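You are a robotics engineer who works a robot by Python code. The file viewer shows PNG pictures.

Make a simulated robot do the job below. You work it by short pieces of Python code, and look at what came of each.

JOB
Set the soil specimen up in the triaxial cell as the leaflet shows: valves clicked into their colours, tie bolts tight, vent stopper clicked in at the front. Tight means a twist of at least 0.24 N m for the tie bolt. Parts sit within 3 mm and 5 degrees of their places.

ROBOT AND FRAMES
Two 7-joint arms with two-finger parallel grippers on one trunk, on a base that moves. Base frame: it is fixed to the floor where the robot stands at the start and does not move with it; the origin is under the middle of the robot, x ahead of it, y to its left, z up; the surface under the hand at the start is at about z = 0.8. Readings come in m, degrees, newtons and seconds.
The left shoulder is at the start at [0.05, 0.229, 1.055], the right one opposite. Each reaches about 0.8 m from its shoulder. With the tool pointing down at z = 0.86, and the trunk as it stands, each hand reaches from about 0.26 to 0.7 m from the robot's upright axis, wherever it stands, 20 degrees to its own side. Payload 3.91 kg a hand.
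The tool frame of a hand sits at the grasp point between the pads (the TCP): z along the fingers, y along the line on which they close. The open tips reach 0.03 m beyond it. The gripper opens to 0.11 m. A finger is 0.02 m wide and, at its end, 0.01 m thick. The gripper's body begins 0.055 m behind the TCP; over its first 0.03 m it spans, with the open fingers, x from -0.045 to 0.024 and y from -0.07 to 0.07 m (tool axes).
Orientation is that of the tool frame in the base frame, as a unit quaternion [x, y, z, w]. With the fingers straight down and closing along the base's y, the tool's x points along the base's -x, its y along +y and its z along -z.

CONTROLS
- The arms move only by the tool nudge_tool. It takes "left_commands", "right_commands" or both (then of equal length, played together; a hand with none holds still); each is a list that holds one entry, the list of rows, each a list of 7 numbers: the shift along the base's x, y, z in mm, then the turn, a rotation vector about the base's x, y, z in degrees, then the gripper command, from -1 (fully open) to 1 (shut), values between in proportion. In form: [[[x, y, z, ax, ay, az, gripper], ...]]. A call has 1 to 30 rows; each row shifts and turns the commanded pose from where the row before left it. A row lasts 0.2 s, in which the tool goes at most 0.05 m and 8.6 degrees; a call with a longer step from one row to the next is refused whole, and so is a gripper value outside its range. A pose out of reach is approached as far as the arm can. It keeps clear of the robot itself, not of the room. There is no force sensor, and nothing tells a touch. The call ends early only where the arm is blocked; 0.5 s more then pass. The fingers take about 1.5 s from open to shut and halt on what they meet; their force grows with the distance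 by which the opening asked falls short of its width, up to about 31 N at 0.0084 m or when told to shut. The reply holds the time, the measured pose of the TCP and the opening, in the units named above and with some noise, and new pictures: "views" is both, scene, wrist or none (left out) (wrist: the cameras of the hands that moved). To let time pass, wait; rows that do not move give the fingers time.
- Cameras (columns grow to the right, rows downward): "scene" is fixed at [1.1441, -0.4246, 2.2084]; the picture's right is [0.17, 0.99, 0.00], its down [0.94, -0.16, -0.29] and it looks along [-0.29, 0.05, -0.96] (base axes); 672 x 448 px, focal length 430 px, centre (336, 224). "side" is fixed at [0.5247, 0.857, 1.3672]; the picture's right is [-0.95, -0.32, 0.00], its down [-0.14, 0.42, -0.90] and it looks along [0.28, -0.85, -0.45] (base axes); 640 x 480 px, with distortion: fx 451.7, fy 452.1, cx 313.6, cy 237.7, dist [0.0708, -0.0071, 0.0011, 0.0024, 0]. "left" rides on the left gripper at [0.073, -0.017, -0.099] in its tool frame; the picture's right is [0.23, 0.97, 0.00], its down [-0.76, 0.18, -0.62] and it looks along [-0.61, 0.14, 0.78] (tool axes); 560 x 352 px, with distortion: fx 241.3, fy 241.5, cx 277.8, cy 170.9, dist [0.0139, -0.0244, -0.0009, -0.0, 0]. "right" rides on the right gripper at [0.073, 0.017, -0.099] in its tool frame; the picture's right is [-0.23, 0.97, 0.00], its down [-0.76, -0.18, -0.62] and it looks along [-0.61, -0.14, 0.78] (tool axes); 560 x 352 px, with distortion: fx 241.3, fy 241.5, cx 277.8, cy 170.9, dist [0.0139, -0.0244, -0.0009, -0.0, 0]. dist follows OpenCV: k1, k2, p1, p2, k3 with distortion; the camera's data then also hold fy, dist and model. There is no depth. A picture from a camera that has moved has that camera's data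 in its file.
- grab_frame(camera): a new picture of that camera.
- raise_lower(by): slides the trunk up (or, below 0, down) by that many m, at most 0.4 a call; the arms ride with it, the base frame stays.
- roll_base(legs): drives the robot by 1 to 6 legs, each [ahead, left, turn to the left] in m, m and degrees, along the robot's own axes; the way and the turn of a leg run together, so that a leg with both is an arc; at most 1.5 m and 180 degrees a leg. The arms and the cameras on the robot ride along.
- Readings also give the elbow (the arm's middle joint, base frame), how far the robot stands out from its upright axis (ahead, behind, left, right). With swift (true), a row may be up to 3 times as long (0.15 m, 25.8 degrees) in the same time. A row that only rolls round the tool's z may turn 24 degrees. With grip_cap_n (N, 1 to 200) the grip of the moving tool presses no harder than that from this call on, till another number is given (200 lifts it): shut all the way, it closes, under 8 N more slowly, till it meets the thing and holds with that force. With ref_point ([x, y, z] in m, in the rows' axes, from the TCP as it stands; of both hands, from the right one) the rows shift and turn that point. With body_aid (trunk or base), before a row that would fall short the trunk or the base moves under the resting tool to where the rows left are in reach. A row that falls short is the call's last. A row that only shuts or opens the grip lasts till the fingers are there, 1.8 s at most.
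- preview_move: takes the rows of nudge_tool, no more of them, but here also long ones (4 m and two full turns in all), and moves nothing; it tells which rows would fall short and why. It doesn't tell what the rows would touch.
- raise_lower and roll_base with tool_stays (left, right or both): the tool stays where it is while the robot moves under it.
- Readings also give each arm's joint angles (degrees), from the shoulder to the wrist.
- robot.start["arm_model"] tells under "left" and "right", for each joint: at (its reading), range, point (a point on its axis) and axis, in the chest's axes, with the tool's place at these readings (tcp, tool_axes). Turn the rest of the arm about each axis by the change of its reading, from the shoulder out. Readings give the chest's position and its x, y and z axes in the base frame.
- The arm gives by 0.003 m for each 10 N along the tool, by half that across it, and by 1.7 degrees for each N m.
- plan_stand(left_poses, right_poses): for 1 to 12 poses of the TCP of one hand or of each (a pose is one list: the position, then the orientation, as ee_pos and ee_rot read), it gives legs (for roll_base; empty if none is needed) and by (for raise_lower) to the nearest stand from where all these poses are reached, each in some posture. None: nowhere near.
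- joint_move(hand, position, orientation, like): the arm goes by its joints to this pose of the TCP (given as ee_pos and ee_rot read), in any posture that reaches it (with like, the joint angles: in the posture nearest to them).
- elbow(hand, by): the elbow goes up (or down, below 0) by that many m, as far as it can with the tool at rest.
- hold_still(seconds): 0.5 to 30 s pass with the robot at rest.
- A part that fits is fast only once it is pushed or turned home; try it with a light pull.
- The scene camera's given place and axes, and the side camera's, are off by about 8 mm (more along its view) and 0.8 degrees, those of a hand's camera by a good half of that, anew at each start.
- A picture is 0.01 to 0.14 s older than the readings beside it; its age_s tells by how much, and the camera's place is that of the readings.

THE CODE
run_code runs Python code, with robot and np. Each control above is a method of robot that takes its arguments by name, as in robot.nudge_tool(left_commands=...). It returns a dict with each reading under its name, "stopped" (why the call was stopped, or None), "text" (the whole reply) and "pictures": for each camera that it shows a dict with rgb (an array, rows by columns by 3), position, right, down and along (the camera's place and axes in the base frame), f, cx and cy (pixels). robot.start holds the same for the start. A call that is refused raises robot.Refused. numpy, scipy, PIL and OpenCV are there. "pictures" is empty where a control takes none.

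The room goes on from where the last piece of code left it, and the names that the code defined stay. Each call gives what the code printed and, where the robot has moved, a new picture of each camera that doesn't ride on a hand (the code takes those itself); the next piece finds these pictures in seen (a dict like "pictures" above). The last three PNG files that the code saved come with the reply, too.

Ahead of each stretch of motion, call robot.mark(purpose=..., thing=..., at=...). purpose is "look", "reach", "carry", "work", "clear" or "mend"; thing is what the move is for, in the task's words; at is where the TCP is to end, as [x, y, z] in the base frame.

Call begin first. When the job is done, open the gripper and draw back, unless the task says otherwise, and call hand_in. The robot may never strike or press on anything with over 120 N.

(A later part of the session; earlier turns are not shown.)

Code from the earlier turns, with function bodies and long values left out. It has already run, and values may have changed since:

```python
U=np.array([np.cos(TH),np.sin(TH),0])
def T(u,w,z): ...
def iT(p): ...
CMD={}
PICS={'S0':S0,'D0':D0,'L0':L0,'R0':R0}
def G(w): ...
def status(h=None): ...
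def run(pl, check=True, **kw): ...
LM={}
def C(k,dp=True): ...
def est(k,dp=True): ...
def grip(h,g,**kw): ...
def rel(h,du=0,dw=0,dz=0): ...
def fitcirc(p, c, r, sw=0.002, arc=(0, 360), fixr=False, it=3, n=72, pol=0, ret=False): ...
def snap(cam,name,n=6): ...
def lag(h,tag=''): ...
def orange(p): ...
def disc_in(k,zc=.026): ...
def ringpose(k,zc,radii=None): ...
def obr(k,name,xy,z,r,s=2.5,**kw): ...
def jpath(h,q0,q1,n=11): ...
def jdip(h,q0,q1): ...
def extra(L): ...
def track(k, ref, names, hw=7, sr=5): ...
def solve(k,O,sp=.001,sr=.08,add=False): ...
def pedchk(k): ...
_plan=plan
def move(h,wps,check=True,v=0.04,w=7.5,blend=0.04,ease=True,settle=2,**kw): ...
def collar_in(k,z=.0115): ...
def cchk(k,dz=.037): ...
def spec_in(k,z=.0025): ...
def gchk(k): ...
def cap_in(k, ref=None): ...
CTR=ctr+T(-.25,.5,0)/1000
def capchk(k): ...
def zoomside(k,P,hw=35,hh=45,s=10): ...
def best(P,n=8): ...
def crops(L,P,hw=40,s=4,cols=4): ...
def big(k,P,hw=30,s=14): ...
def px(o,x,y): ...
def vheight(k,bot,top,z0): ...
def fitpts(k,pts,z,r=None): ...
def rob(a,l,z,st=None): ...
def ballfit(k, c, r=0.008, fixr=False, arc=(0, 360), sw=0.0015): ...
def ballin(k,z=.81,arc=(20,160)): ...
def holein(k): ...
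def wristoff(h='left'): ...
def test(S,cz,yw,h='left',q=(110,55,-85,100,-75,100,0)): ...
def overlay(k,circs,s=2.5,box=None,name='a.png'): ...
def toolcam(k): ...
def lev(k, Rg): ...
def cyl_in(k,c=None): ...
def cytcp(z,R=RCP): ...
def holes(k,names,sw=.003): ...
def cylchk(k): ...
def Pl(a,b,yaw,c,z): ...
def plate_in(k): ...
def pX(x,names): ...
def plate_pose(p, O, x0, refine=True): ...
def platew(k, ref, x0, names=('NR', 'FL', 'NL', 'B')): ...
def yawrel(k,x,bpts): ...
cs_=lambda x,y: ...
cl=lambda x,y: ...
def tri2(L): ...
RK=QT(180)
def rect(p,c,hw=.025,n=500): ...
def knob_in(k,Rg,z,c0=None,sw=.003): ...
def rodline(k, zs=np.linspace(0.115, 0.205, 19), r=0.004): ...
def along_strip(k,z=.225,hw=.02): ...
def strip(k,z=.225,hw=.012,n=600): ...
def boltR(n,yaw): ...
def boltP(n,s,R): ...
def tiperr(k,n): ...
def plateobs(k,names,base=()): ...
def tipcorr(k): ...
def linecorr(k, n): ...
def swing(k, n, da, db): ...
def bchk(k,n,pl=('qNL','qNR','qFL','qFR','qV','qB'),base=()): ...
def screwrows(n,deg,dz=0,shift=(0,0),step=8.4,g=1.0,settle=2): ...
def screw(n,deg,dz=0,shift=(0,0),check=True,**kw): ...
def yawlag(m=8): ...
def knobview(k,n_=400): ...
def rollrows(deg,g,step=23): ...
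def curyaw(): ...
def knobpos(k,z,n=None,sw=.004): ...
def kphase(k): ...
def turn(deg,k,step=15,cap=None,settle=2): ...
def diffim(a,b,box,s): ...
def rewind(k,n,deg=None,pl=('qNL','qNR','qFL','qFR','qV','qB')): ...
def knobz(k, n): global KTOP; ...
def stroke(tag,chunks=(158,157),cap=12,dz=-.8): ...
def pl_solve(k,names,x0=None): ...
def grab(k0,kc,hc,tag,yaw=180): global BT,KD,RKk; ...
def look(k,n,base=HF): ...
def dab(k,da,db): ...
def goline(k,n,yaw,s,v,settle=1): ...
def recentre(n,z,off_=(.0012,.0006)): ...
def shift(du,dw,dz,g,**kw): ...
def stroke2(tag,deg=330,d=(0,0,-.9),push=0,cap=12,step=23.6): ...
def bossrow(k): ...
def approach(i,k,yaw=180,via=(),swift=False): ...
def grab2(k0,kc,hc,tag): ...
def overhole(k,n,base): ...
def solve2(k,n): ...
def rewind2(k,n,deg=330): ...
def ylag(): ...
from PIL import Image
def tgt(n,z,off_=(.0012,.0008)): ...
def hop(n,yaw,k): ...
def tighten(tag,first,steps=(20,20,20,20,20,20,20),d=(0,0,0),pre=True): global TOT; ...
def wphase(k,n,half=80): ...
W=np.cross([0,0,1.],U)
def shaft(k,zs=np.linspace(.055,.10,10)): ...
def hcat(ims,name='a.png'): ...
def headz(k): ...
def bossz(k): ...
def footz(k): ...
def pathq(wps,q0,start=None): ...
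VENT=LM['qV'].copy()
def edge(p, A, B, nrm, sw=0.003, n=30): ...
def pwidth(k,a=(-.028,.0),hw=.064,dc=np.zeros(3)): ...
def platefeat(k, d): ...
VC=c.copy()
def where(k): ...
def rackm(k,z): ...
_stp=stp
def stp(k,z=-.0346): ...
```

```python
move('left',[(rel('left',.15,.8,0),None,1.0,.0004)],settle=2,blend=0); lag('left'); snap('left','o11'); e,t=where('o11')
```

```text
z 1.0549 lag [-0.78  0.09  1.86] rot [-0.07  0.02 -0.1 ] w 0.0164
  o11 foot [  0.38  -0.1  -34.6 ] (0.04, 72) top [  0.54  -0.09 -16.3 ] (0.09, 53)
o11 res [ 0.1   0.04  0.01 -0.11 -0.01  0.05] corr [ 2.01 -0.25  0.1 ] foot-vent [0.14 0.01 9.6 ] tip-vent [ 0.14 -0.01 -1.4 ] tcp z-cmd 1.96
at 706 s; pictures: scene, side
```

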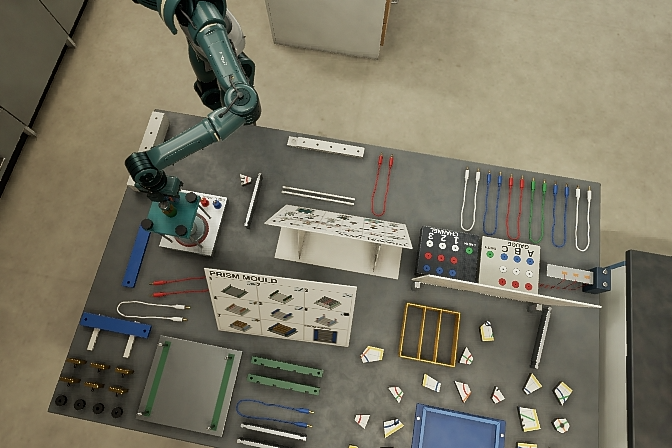

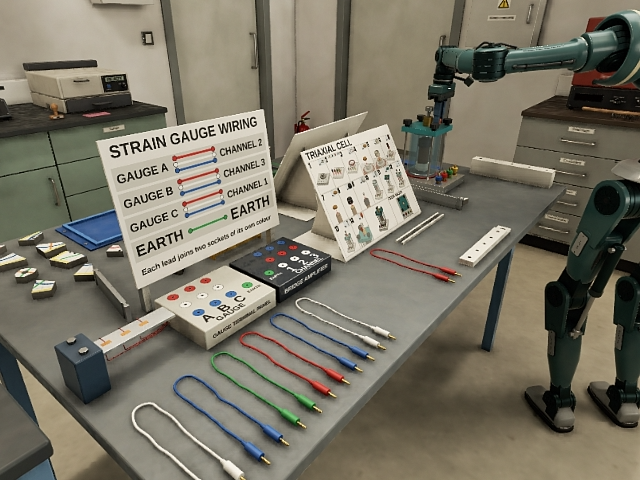

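```python
move('left',[(rel('left',.9,0,0),None,1.0,.0003)],settle=2,blend=0); lag('left'); snap('left','o12'); e,t=where('o12')
```

```text
z 1.0534 lag [0.65 0.51 0.35] rot [ 0.08  0.06 -0.08] w 0.0164
  o12 foot [  0.37  -0.11 -34.6 ] (0.04, 72) top [  0.58  -0.09 -16.3 ] (0.08, 53)
o12 res [ 0.09  0.01  0.1  -0.1  -0.1   0.02] corr [ 0.66 -0.27 -0.57] foot-vent [1.11 0.5  7.42] tip-vent [ 1.1   0.52 -3.58] tcp z-cmd -0.21
at 707 s; pictures: scene, side
```

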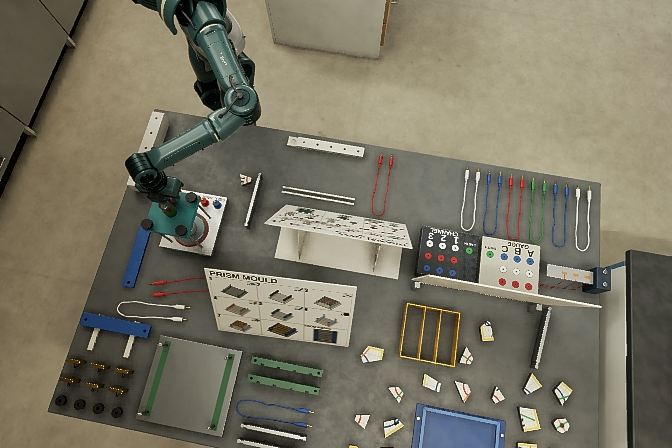

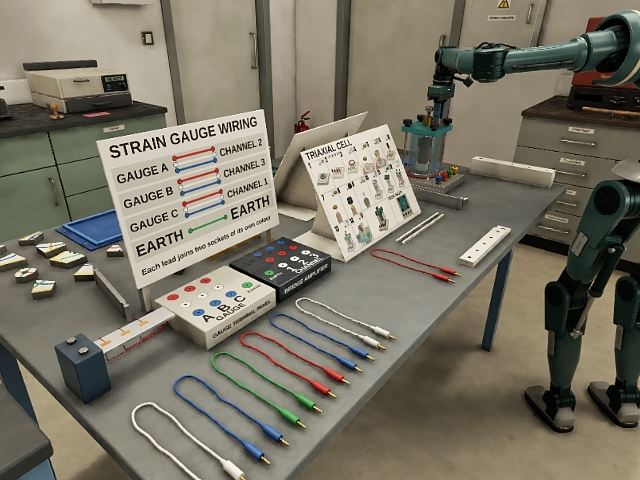

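```python
move('left',[(rel('left',-.2,-.1,-11),None,1.0,.003)],settle=2,blend=0); lag('left'); snap('left','o13'); e,t=where('o13')
```

```text
z 1.0438 lag [ 1.51 -0.11  1.81] rot [ 0.04  0.   -0.  ] w 0.0164
  o13 foot [  0.36  -0.15 -34.6 ] (0.05, 72) top [  0.6   -0.15 -16.3 ] (0.07, 61)
o13 res [ 0.19 -0.01  0.11 -0.2  -0.11 -0.  ] corr [0.56 0.09 0.46] foot-vent [ 1.72  0.16 -1.1 ] tip-vent [  1.72   0.17 -12.1 ] tcp z-cmd 2.27
at 709 s; pictures: scene, side
```

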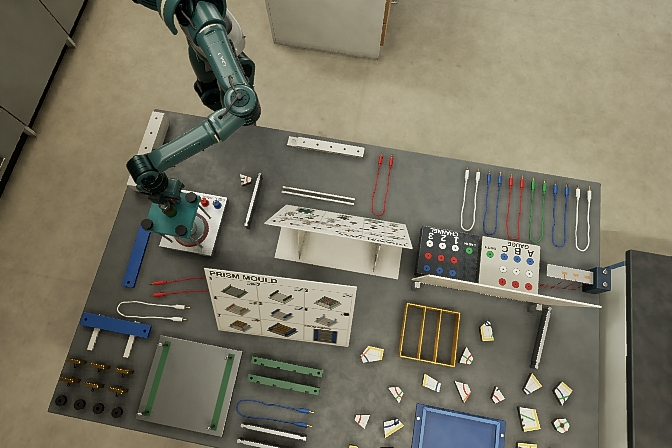

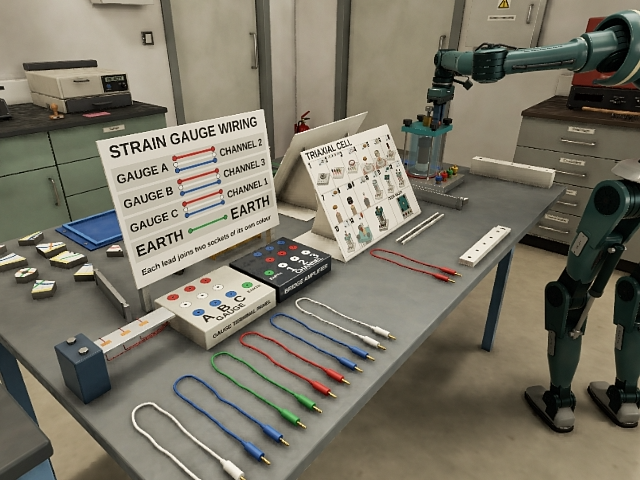

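```python
move('left',[(rel('left',-.3,0,-8.5),None,1.0,.003)],settle=2,blend=0); lag('left'); snap('left','o14'); e,t=where('o14')
hcat([Image.fromarray(C(k)['rgb']).crop((225,80,335,180)).resize((880,800),Image.BICUBIC) for k in ('o13','o14')])
```

```text
z 1.0443 lag [ 0.74 -0.08 10.81] rot [-0.12 -0.11  0.09] w 0.0164
  o14 foot [  0.35  -0.19 -34.6 ] (0.05, 72) top [  0.61  -0.17 -16.3 ] (0.09, 58)
o14 res [ 0.04  0.01  0.15 -0.04 -0.15  0.01] corr [ 1.5   0.19 -0.01] foot-vent [ 1.66  0.23 -1.07] tip-vent [  1.68   0.2  -12.07] tcp z-cmd 10.80
at 710 s; pictures: scene, side, a.png
```

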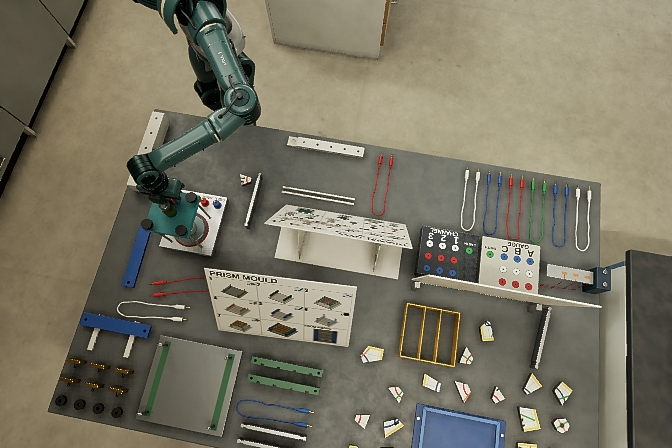

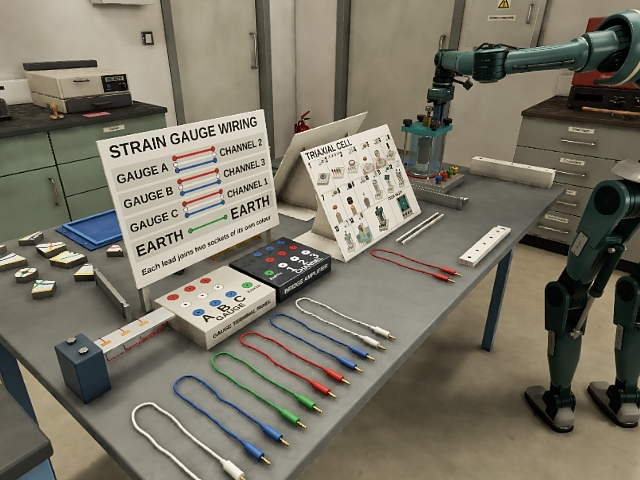

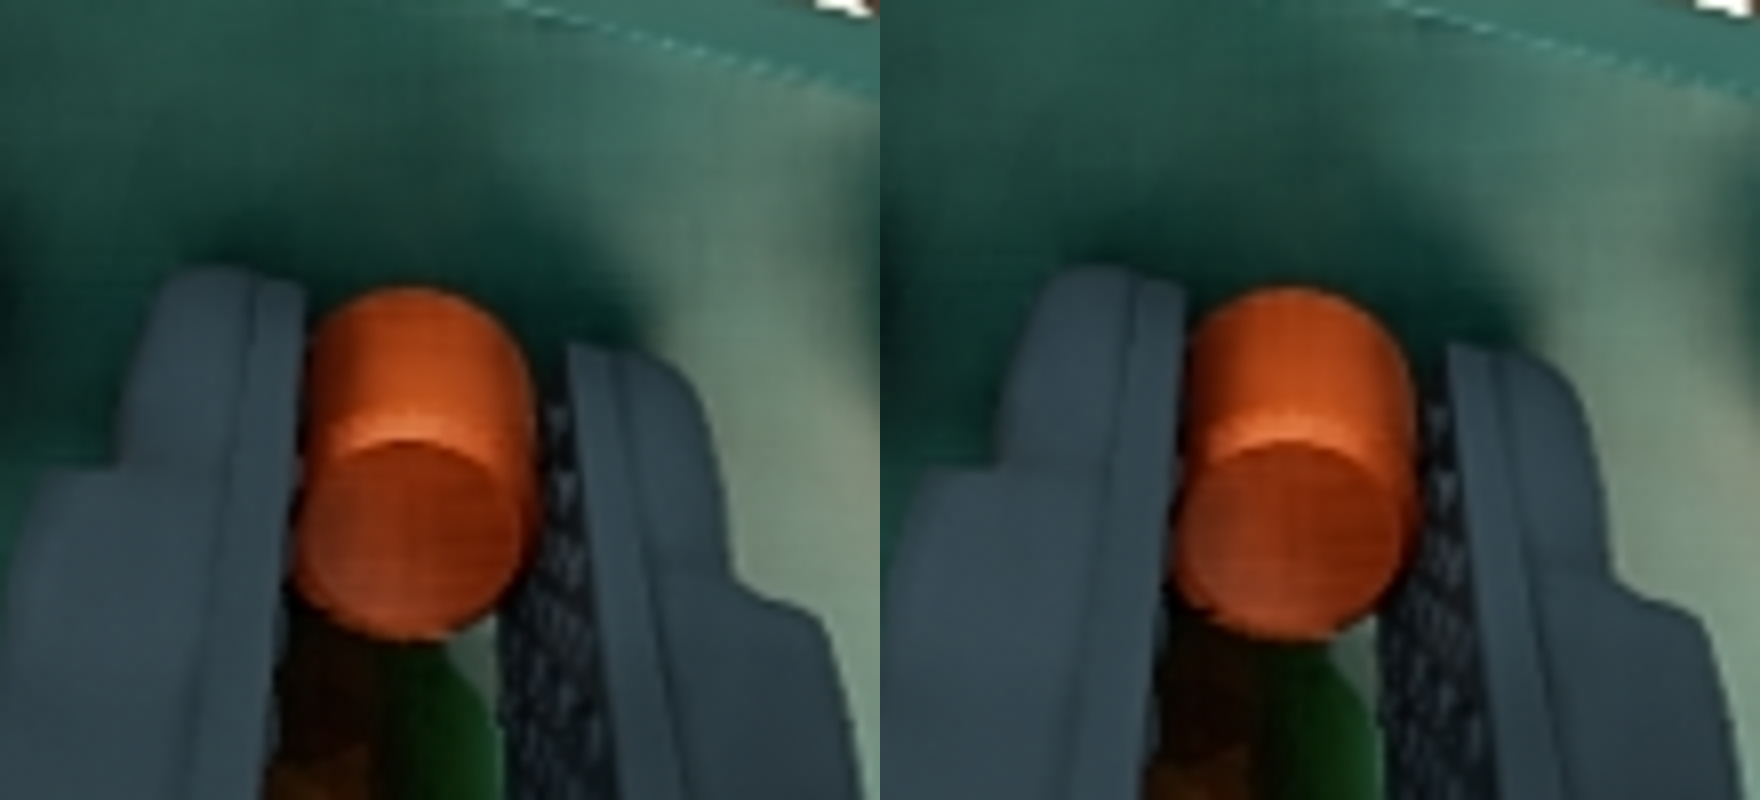

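```python
move('left',[(rel('left',0,0,10.8),None,1.0,.006),(rel('left',0,0,13.6),None,1.0,.002)],settle=2,blend=0); lag('left'); snap('left','o15'); e,t=where('o15')
```

```text
z 1.0439 lag [ 1.3   0.61 -3.18] rot [0.09 0.17 0.05] w 0.0164
  o15 foot [  0.33  -0.14 -34.6 ] (0.05, 72) top [  0.63  -0.17 -16.3 ] (0.09, 59)
o15 res [ 0.13 -0.01  0.14 -0.13 -0.14 -0.  ] corr [ 1.09 -0.63  0.38] foot-vent [ 1.67  0.18 -1.07] tip-vent [  1.64   0.2  -12.07] tcp z-cmd -2.81
at 712 s; pictures: scene, side
```

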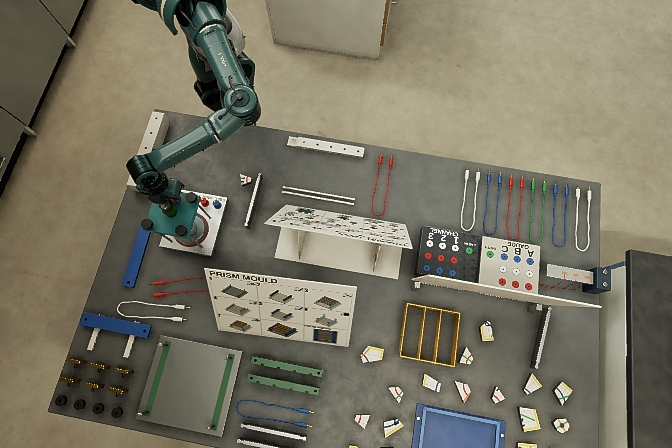

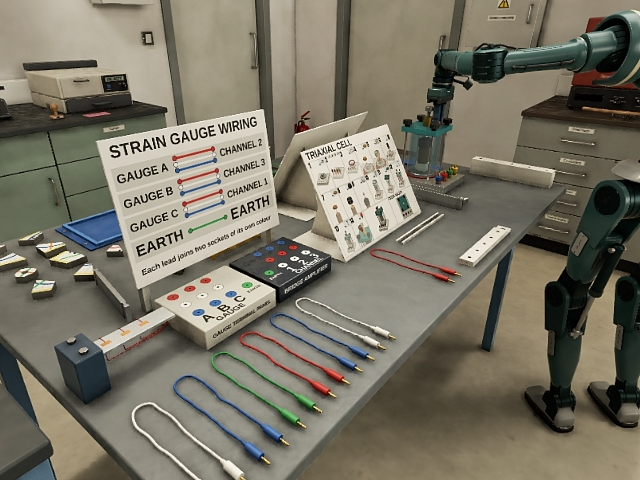

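```python
END=T(.73,-.56,1.14)
robot.mark(purpose='clear',thing='vent stopper',at=list(END))
shift(0,0,-2.8,1.0); grip('left',G(.030)); snap('left','o16')
wps=[(rel('left',0,0,42),None,G(.030),.022),(T(.82,-.568,1.125),None,G(.07),.035),(END,None,-1.0,.035)]
rows,end=_plan('left',wps,.035,7.5,.04); rows+=[[0,0,0,0,0,0,-1.0]]*2
run({'left':(rows,end),'right':([[0,0,0,0,0,0,-1.0]],(CMD['right'][0],CMD['right'][1],-1.0))}); status()
snap('left','end'); snap('side','s70'); snap('scene','c70')
Image.fromarray(C('end')['rgb']).resize((1680,1056),Image.LANCZOS).save('a.png')
hcat([Image.fromarray(PICS[k]['rgb']).crop((395,95,470,195)).resize((750,1000),Image.BICUBIC) for k in ('s62','s70')],'b.png')
```

```text
width 0.0294 None
left T [ 0.7307 -0.5584  1.1401] meas-cmd mm [0.7 1.6 0.1] rot [ 0.03  0.47 -0.05] w 0.1099 q [  51.  105.  -47.  122.  -79.   90. -116.] elb [ 0.58 -0.3   1.33]
right T [ 0.3135 -1.0848  1.2475] meas-cmd mm [-0.3 -0.   0.5] rot [0. 0. 0.] w 0.1095 q [116.  57. -88. 118. -66. 104.  20.] elb [ 0.04 -1.17  1.36]
t 715.0 base [ 0.2102 -0.676 ] -44.0 chest z 1.2761 stopped None
at 715 s; pictures: scene, side, a.png, b.png
```

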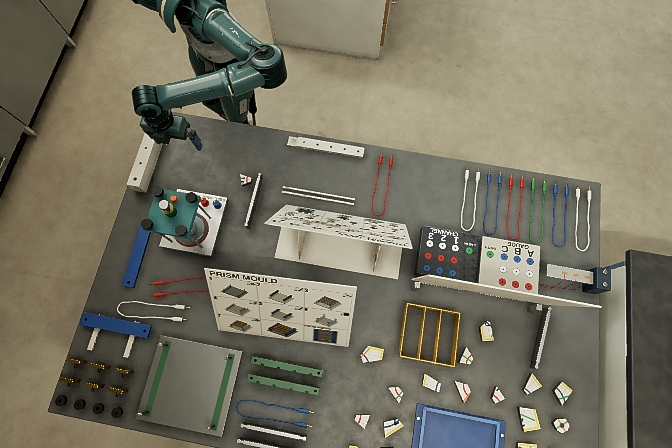

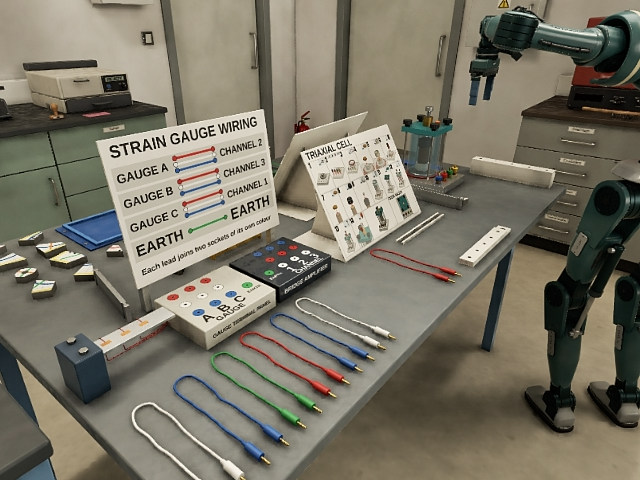

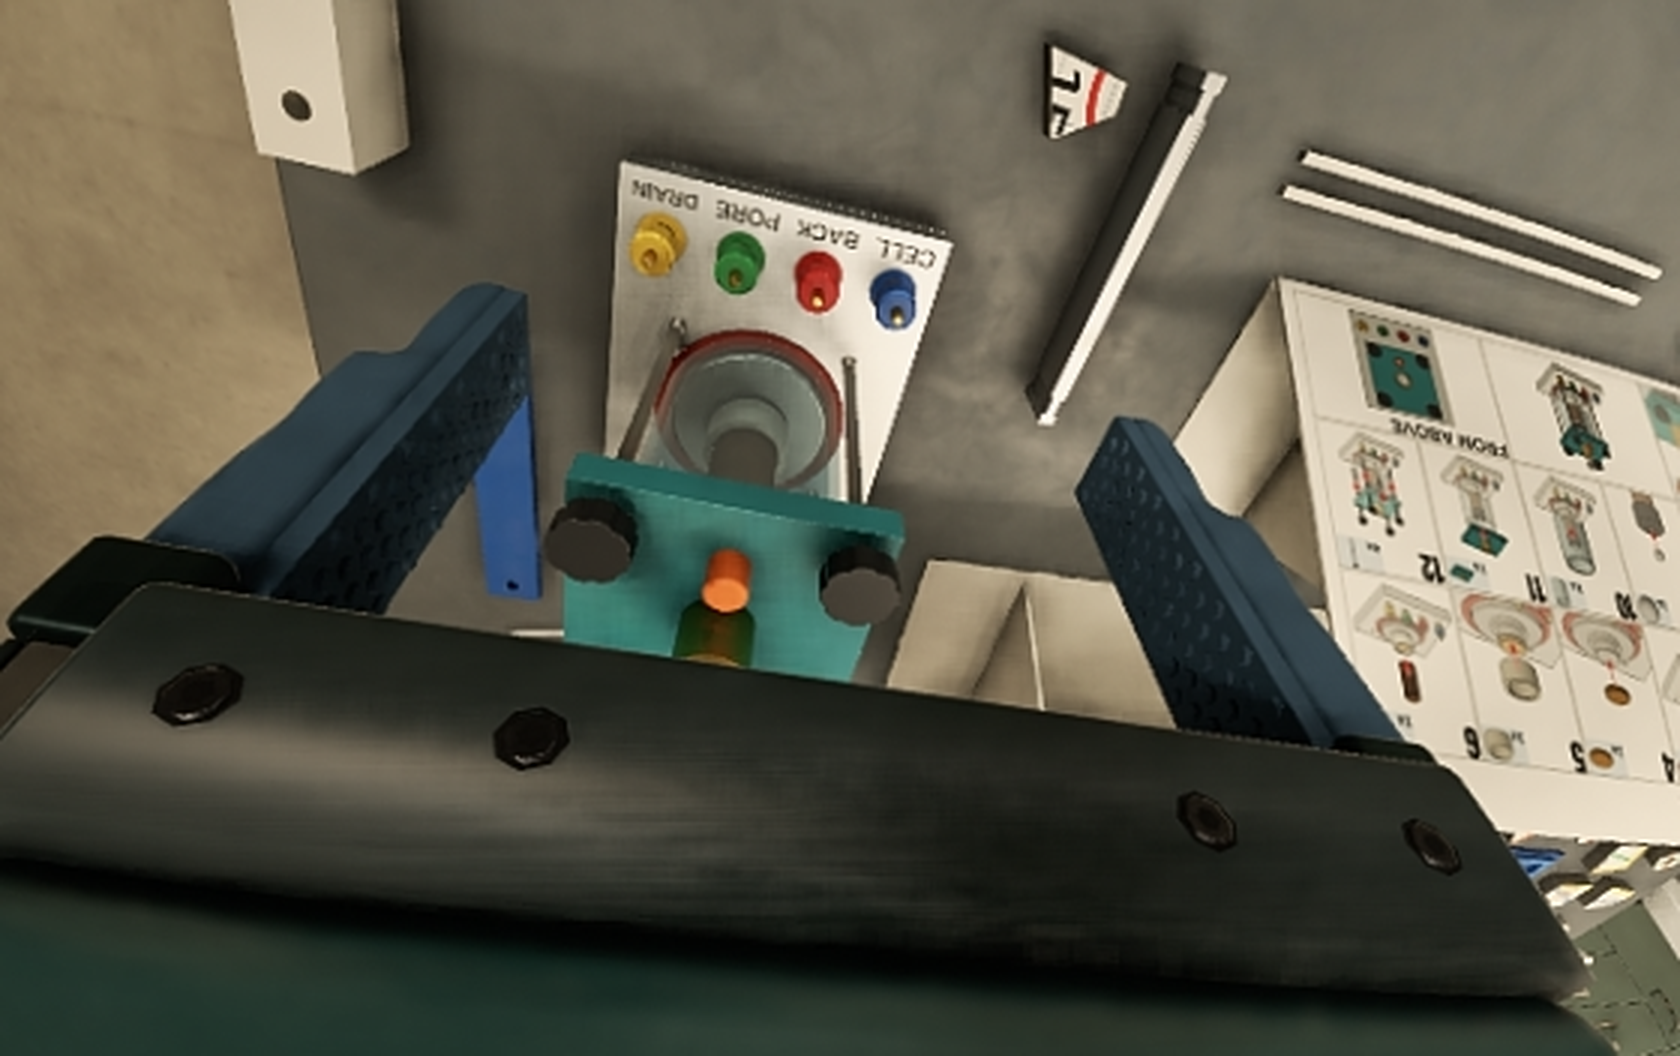

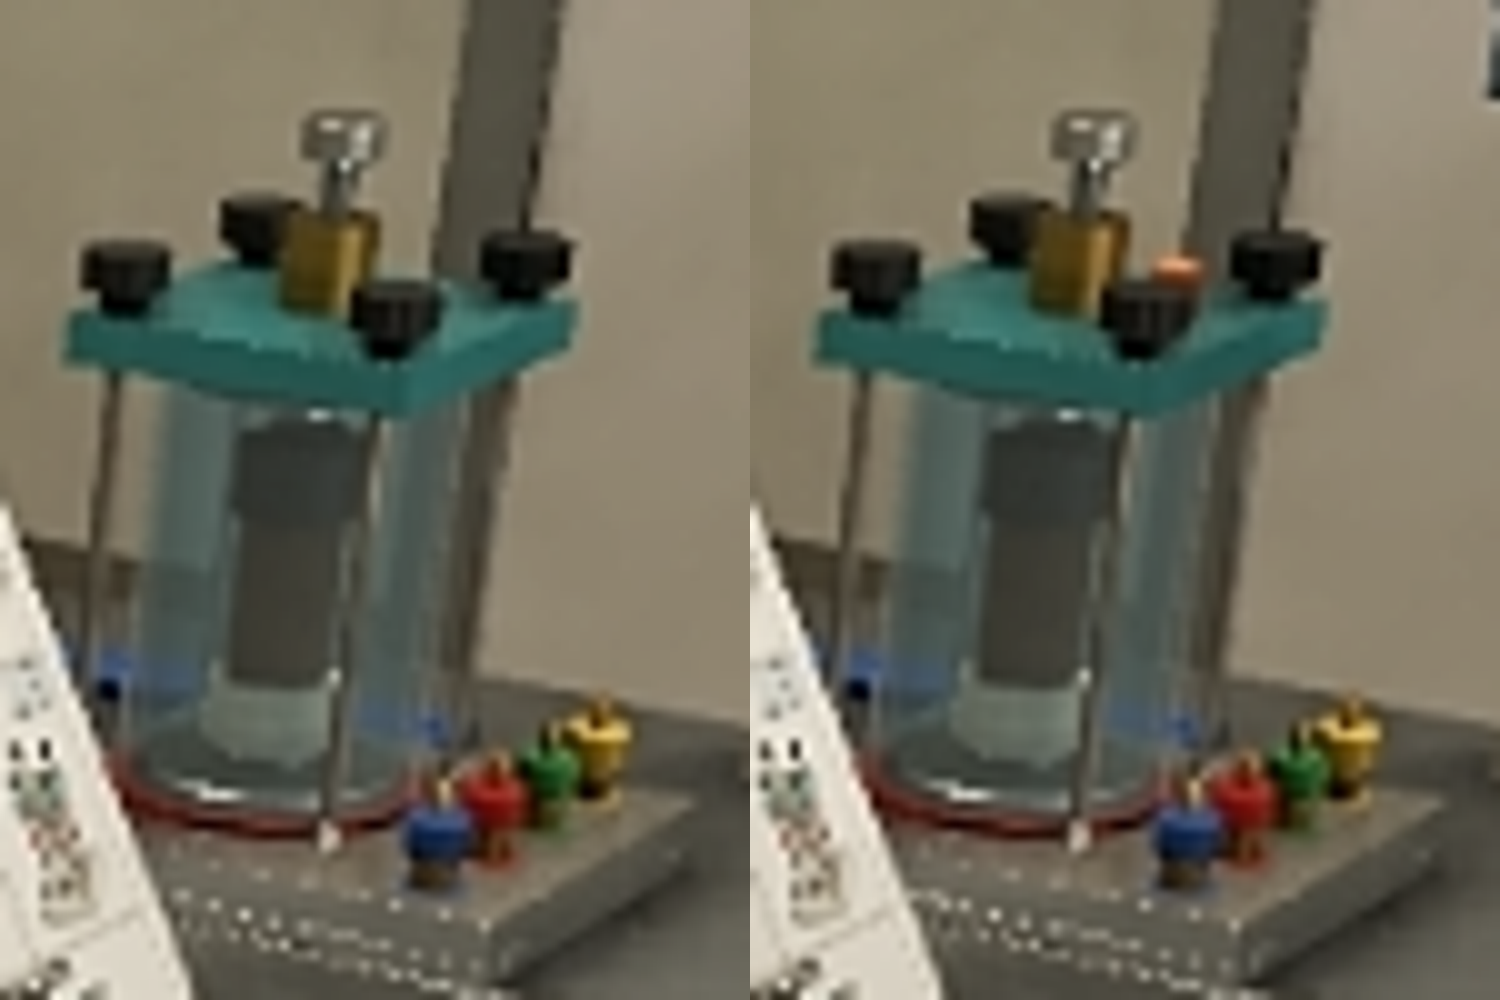

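```python
print(PICS['S0']['cam'],PICS['D0']['cam'])
a,b=PICS['S0']['rgb'],PICS['c70']['rgb']
if a.shape!=b.shape: a=PICS['D0']['rgb']
o=Image.new('RGB',(1200,1440)); [o.paste(Image.fromarray(x).crop((30,88,630,448)).resize((1200,720),Image.LANCZOS),(0,720*i)) for i,x in enumerate((a,b))]; o.save('a.png')
p=C('end')
c_,r_,q=fitcirc(p,VENT,.009,sw=.004,arc=(110,250),fixr=True); print('stopper foot',iT(c_),q,'vent',iT(VENT))
for n_ in ('vB','vR','vG','vY'): print(n_,iT(LM[n_]))
overlay('end',[(np.r_[VENT[:2],1.0108],.009),(np.r_[VENT[:2],1.030],.009),(CTR+[0,0,.0],.05)]+[(LM[n_],.004) for n_ in ('vB','vR','vG','vY')],s=6,box=(170,45,330,225),name='b.png')
```

```text
scene side
stopper foot [ 0.8687 -0.5707  1.0108] (0.11, 63) vent [ 0.8692 -0.5707  1.0108]
vB [ 0.809  -0.5047  0.8676]
vR [ 0.8083 -0.5482  0.8679]
vG [ 0.8076 -0.5925  0.8675]
vY [ 0.807  -0.637   0.8678]
at 715 s; pictures: a.png, b.png
```

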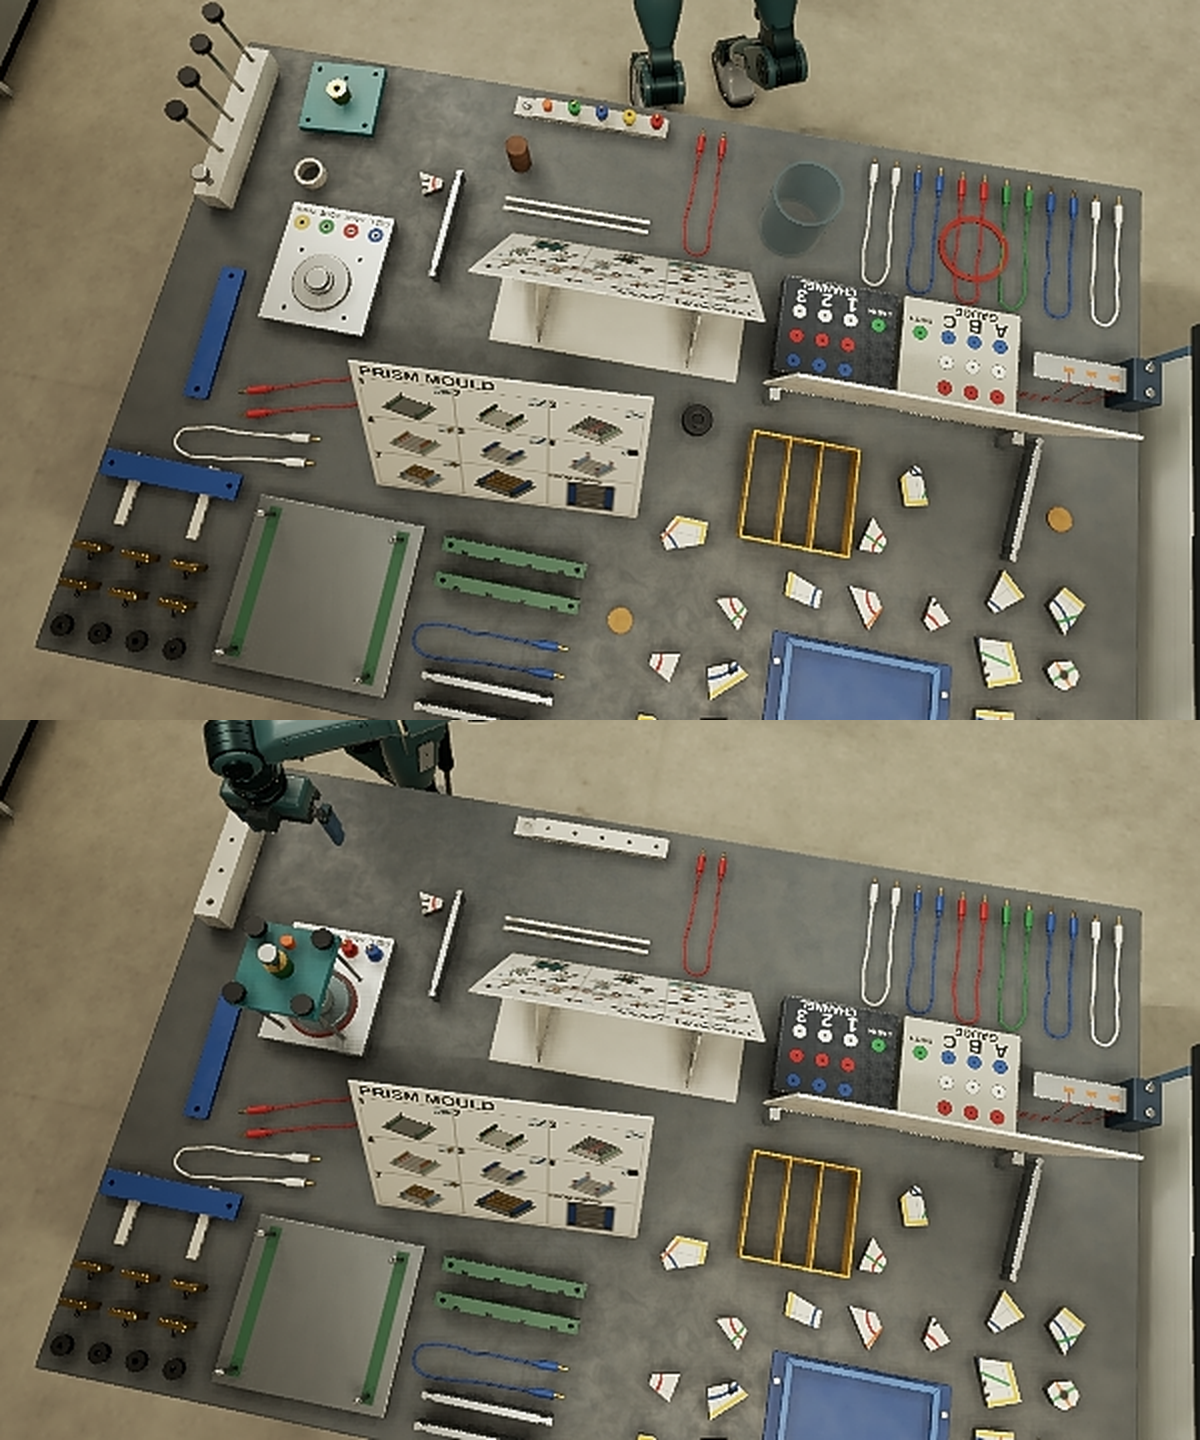

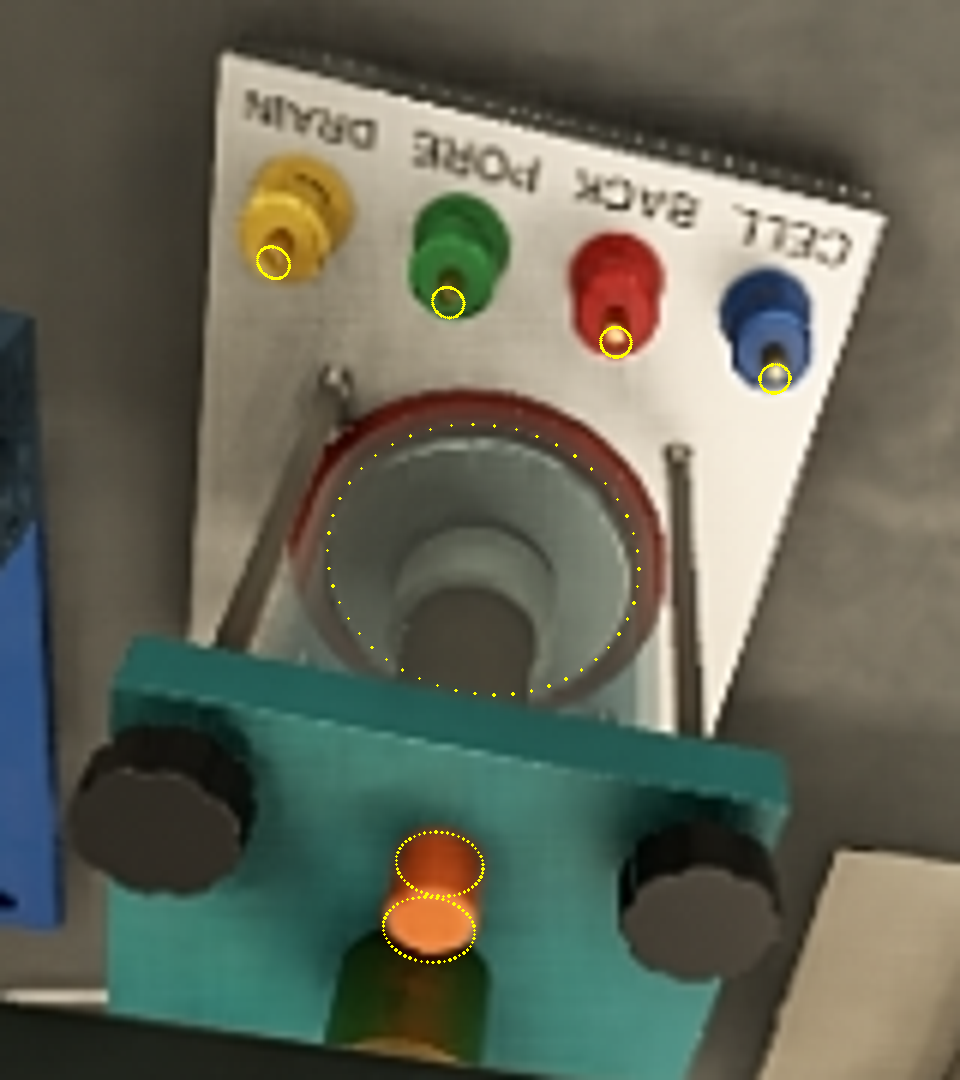

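Request:
hand_in()

```text
Handed in.
```

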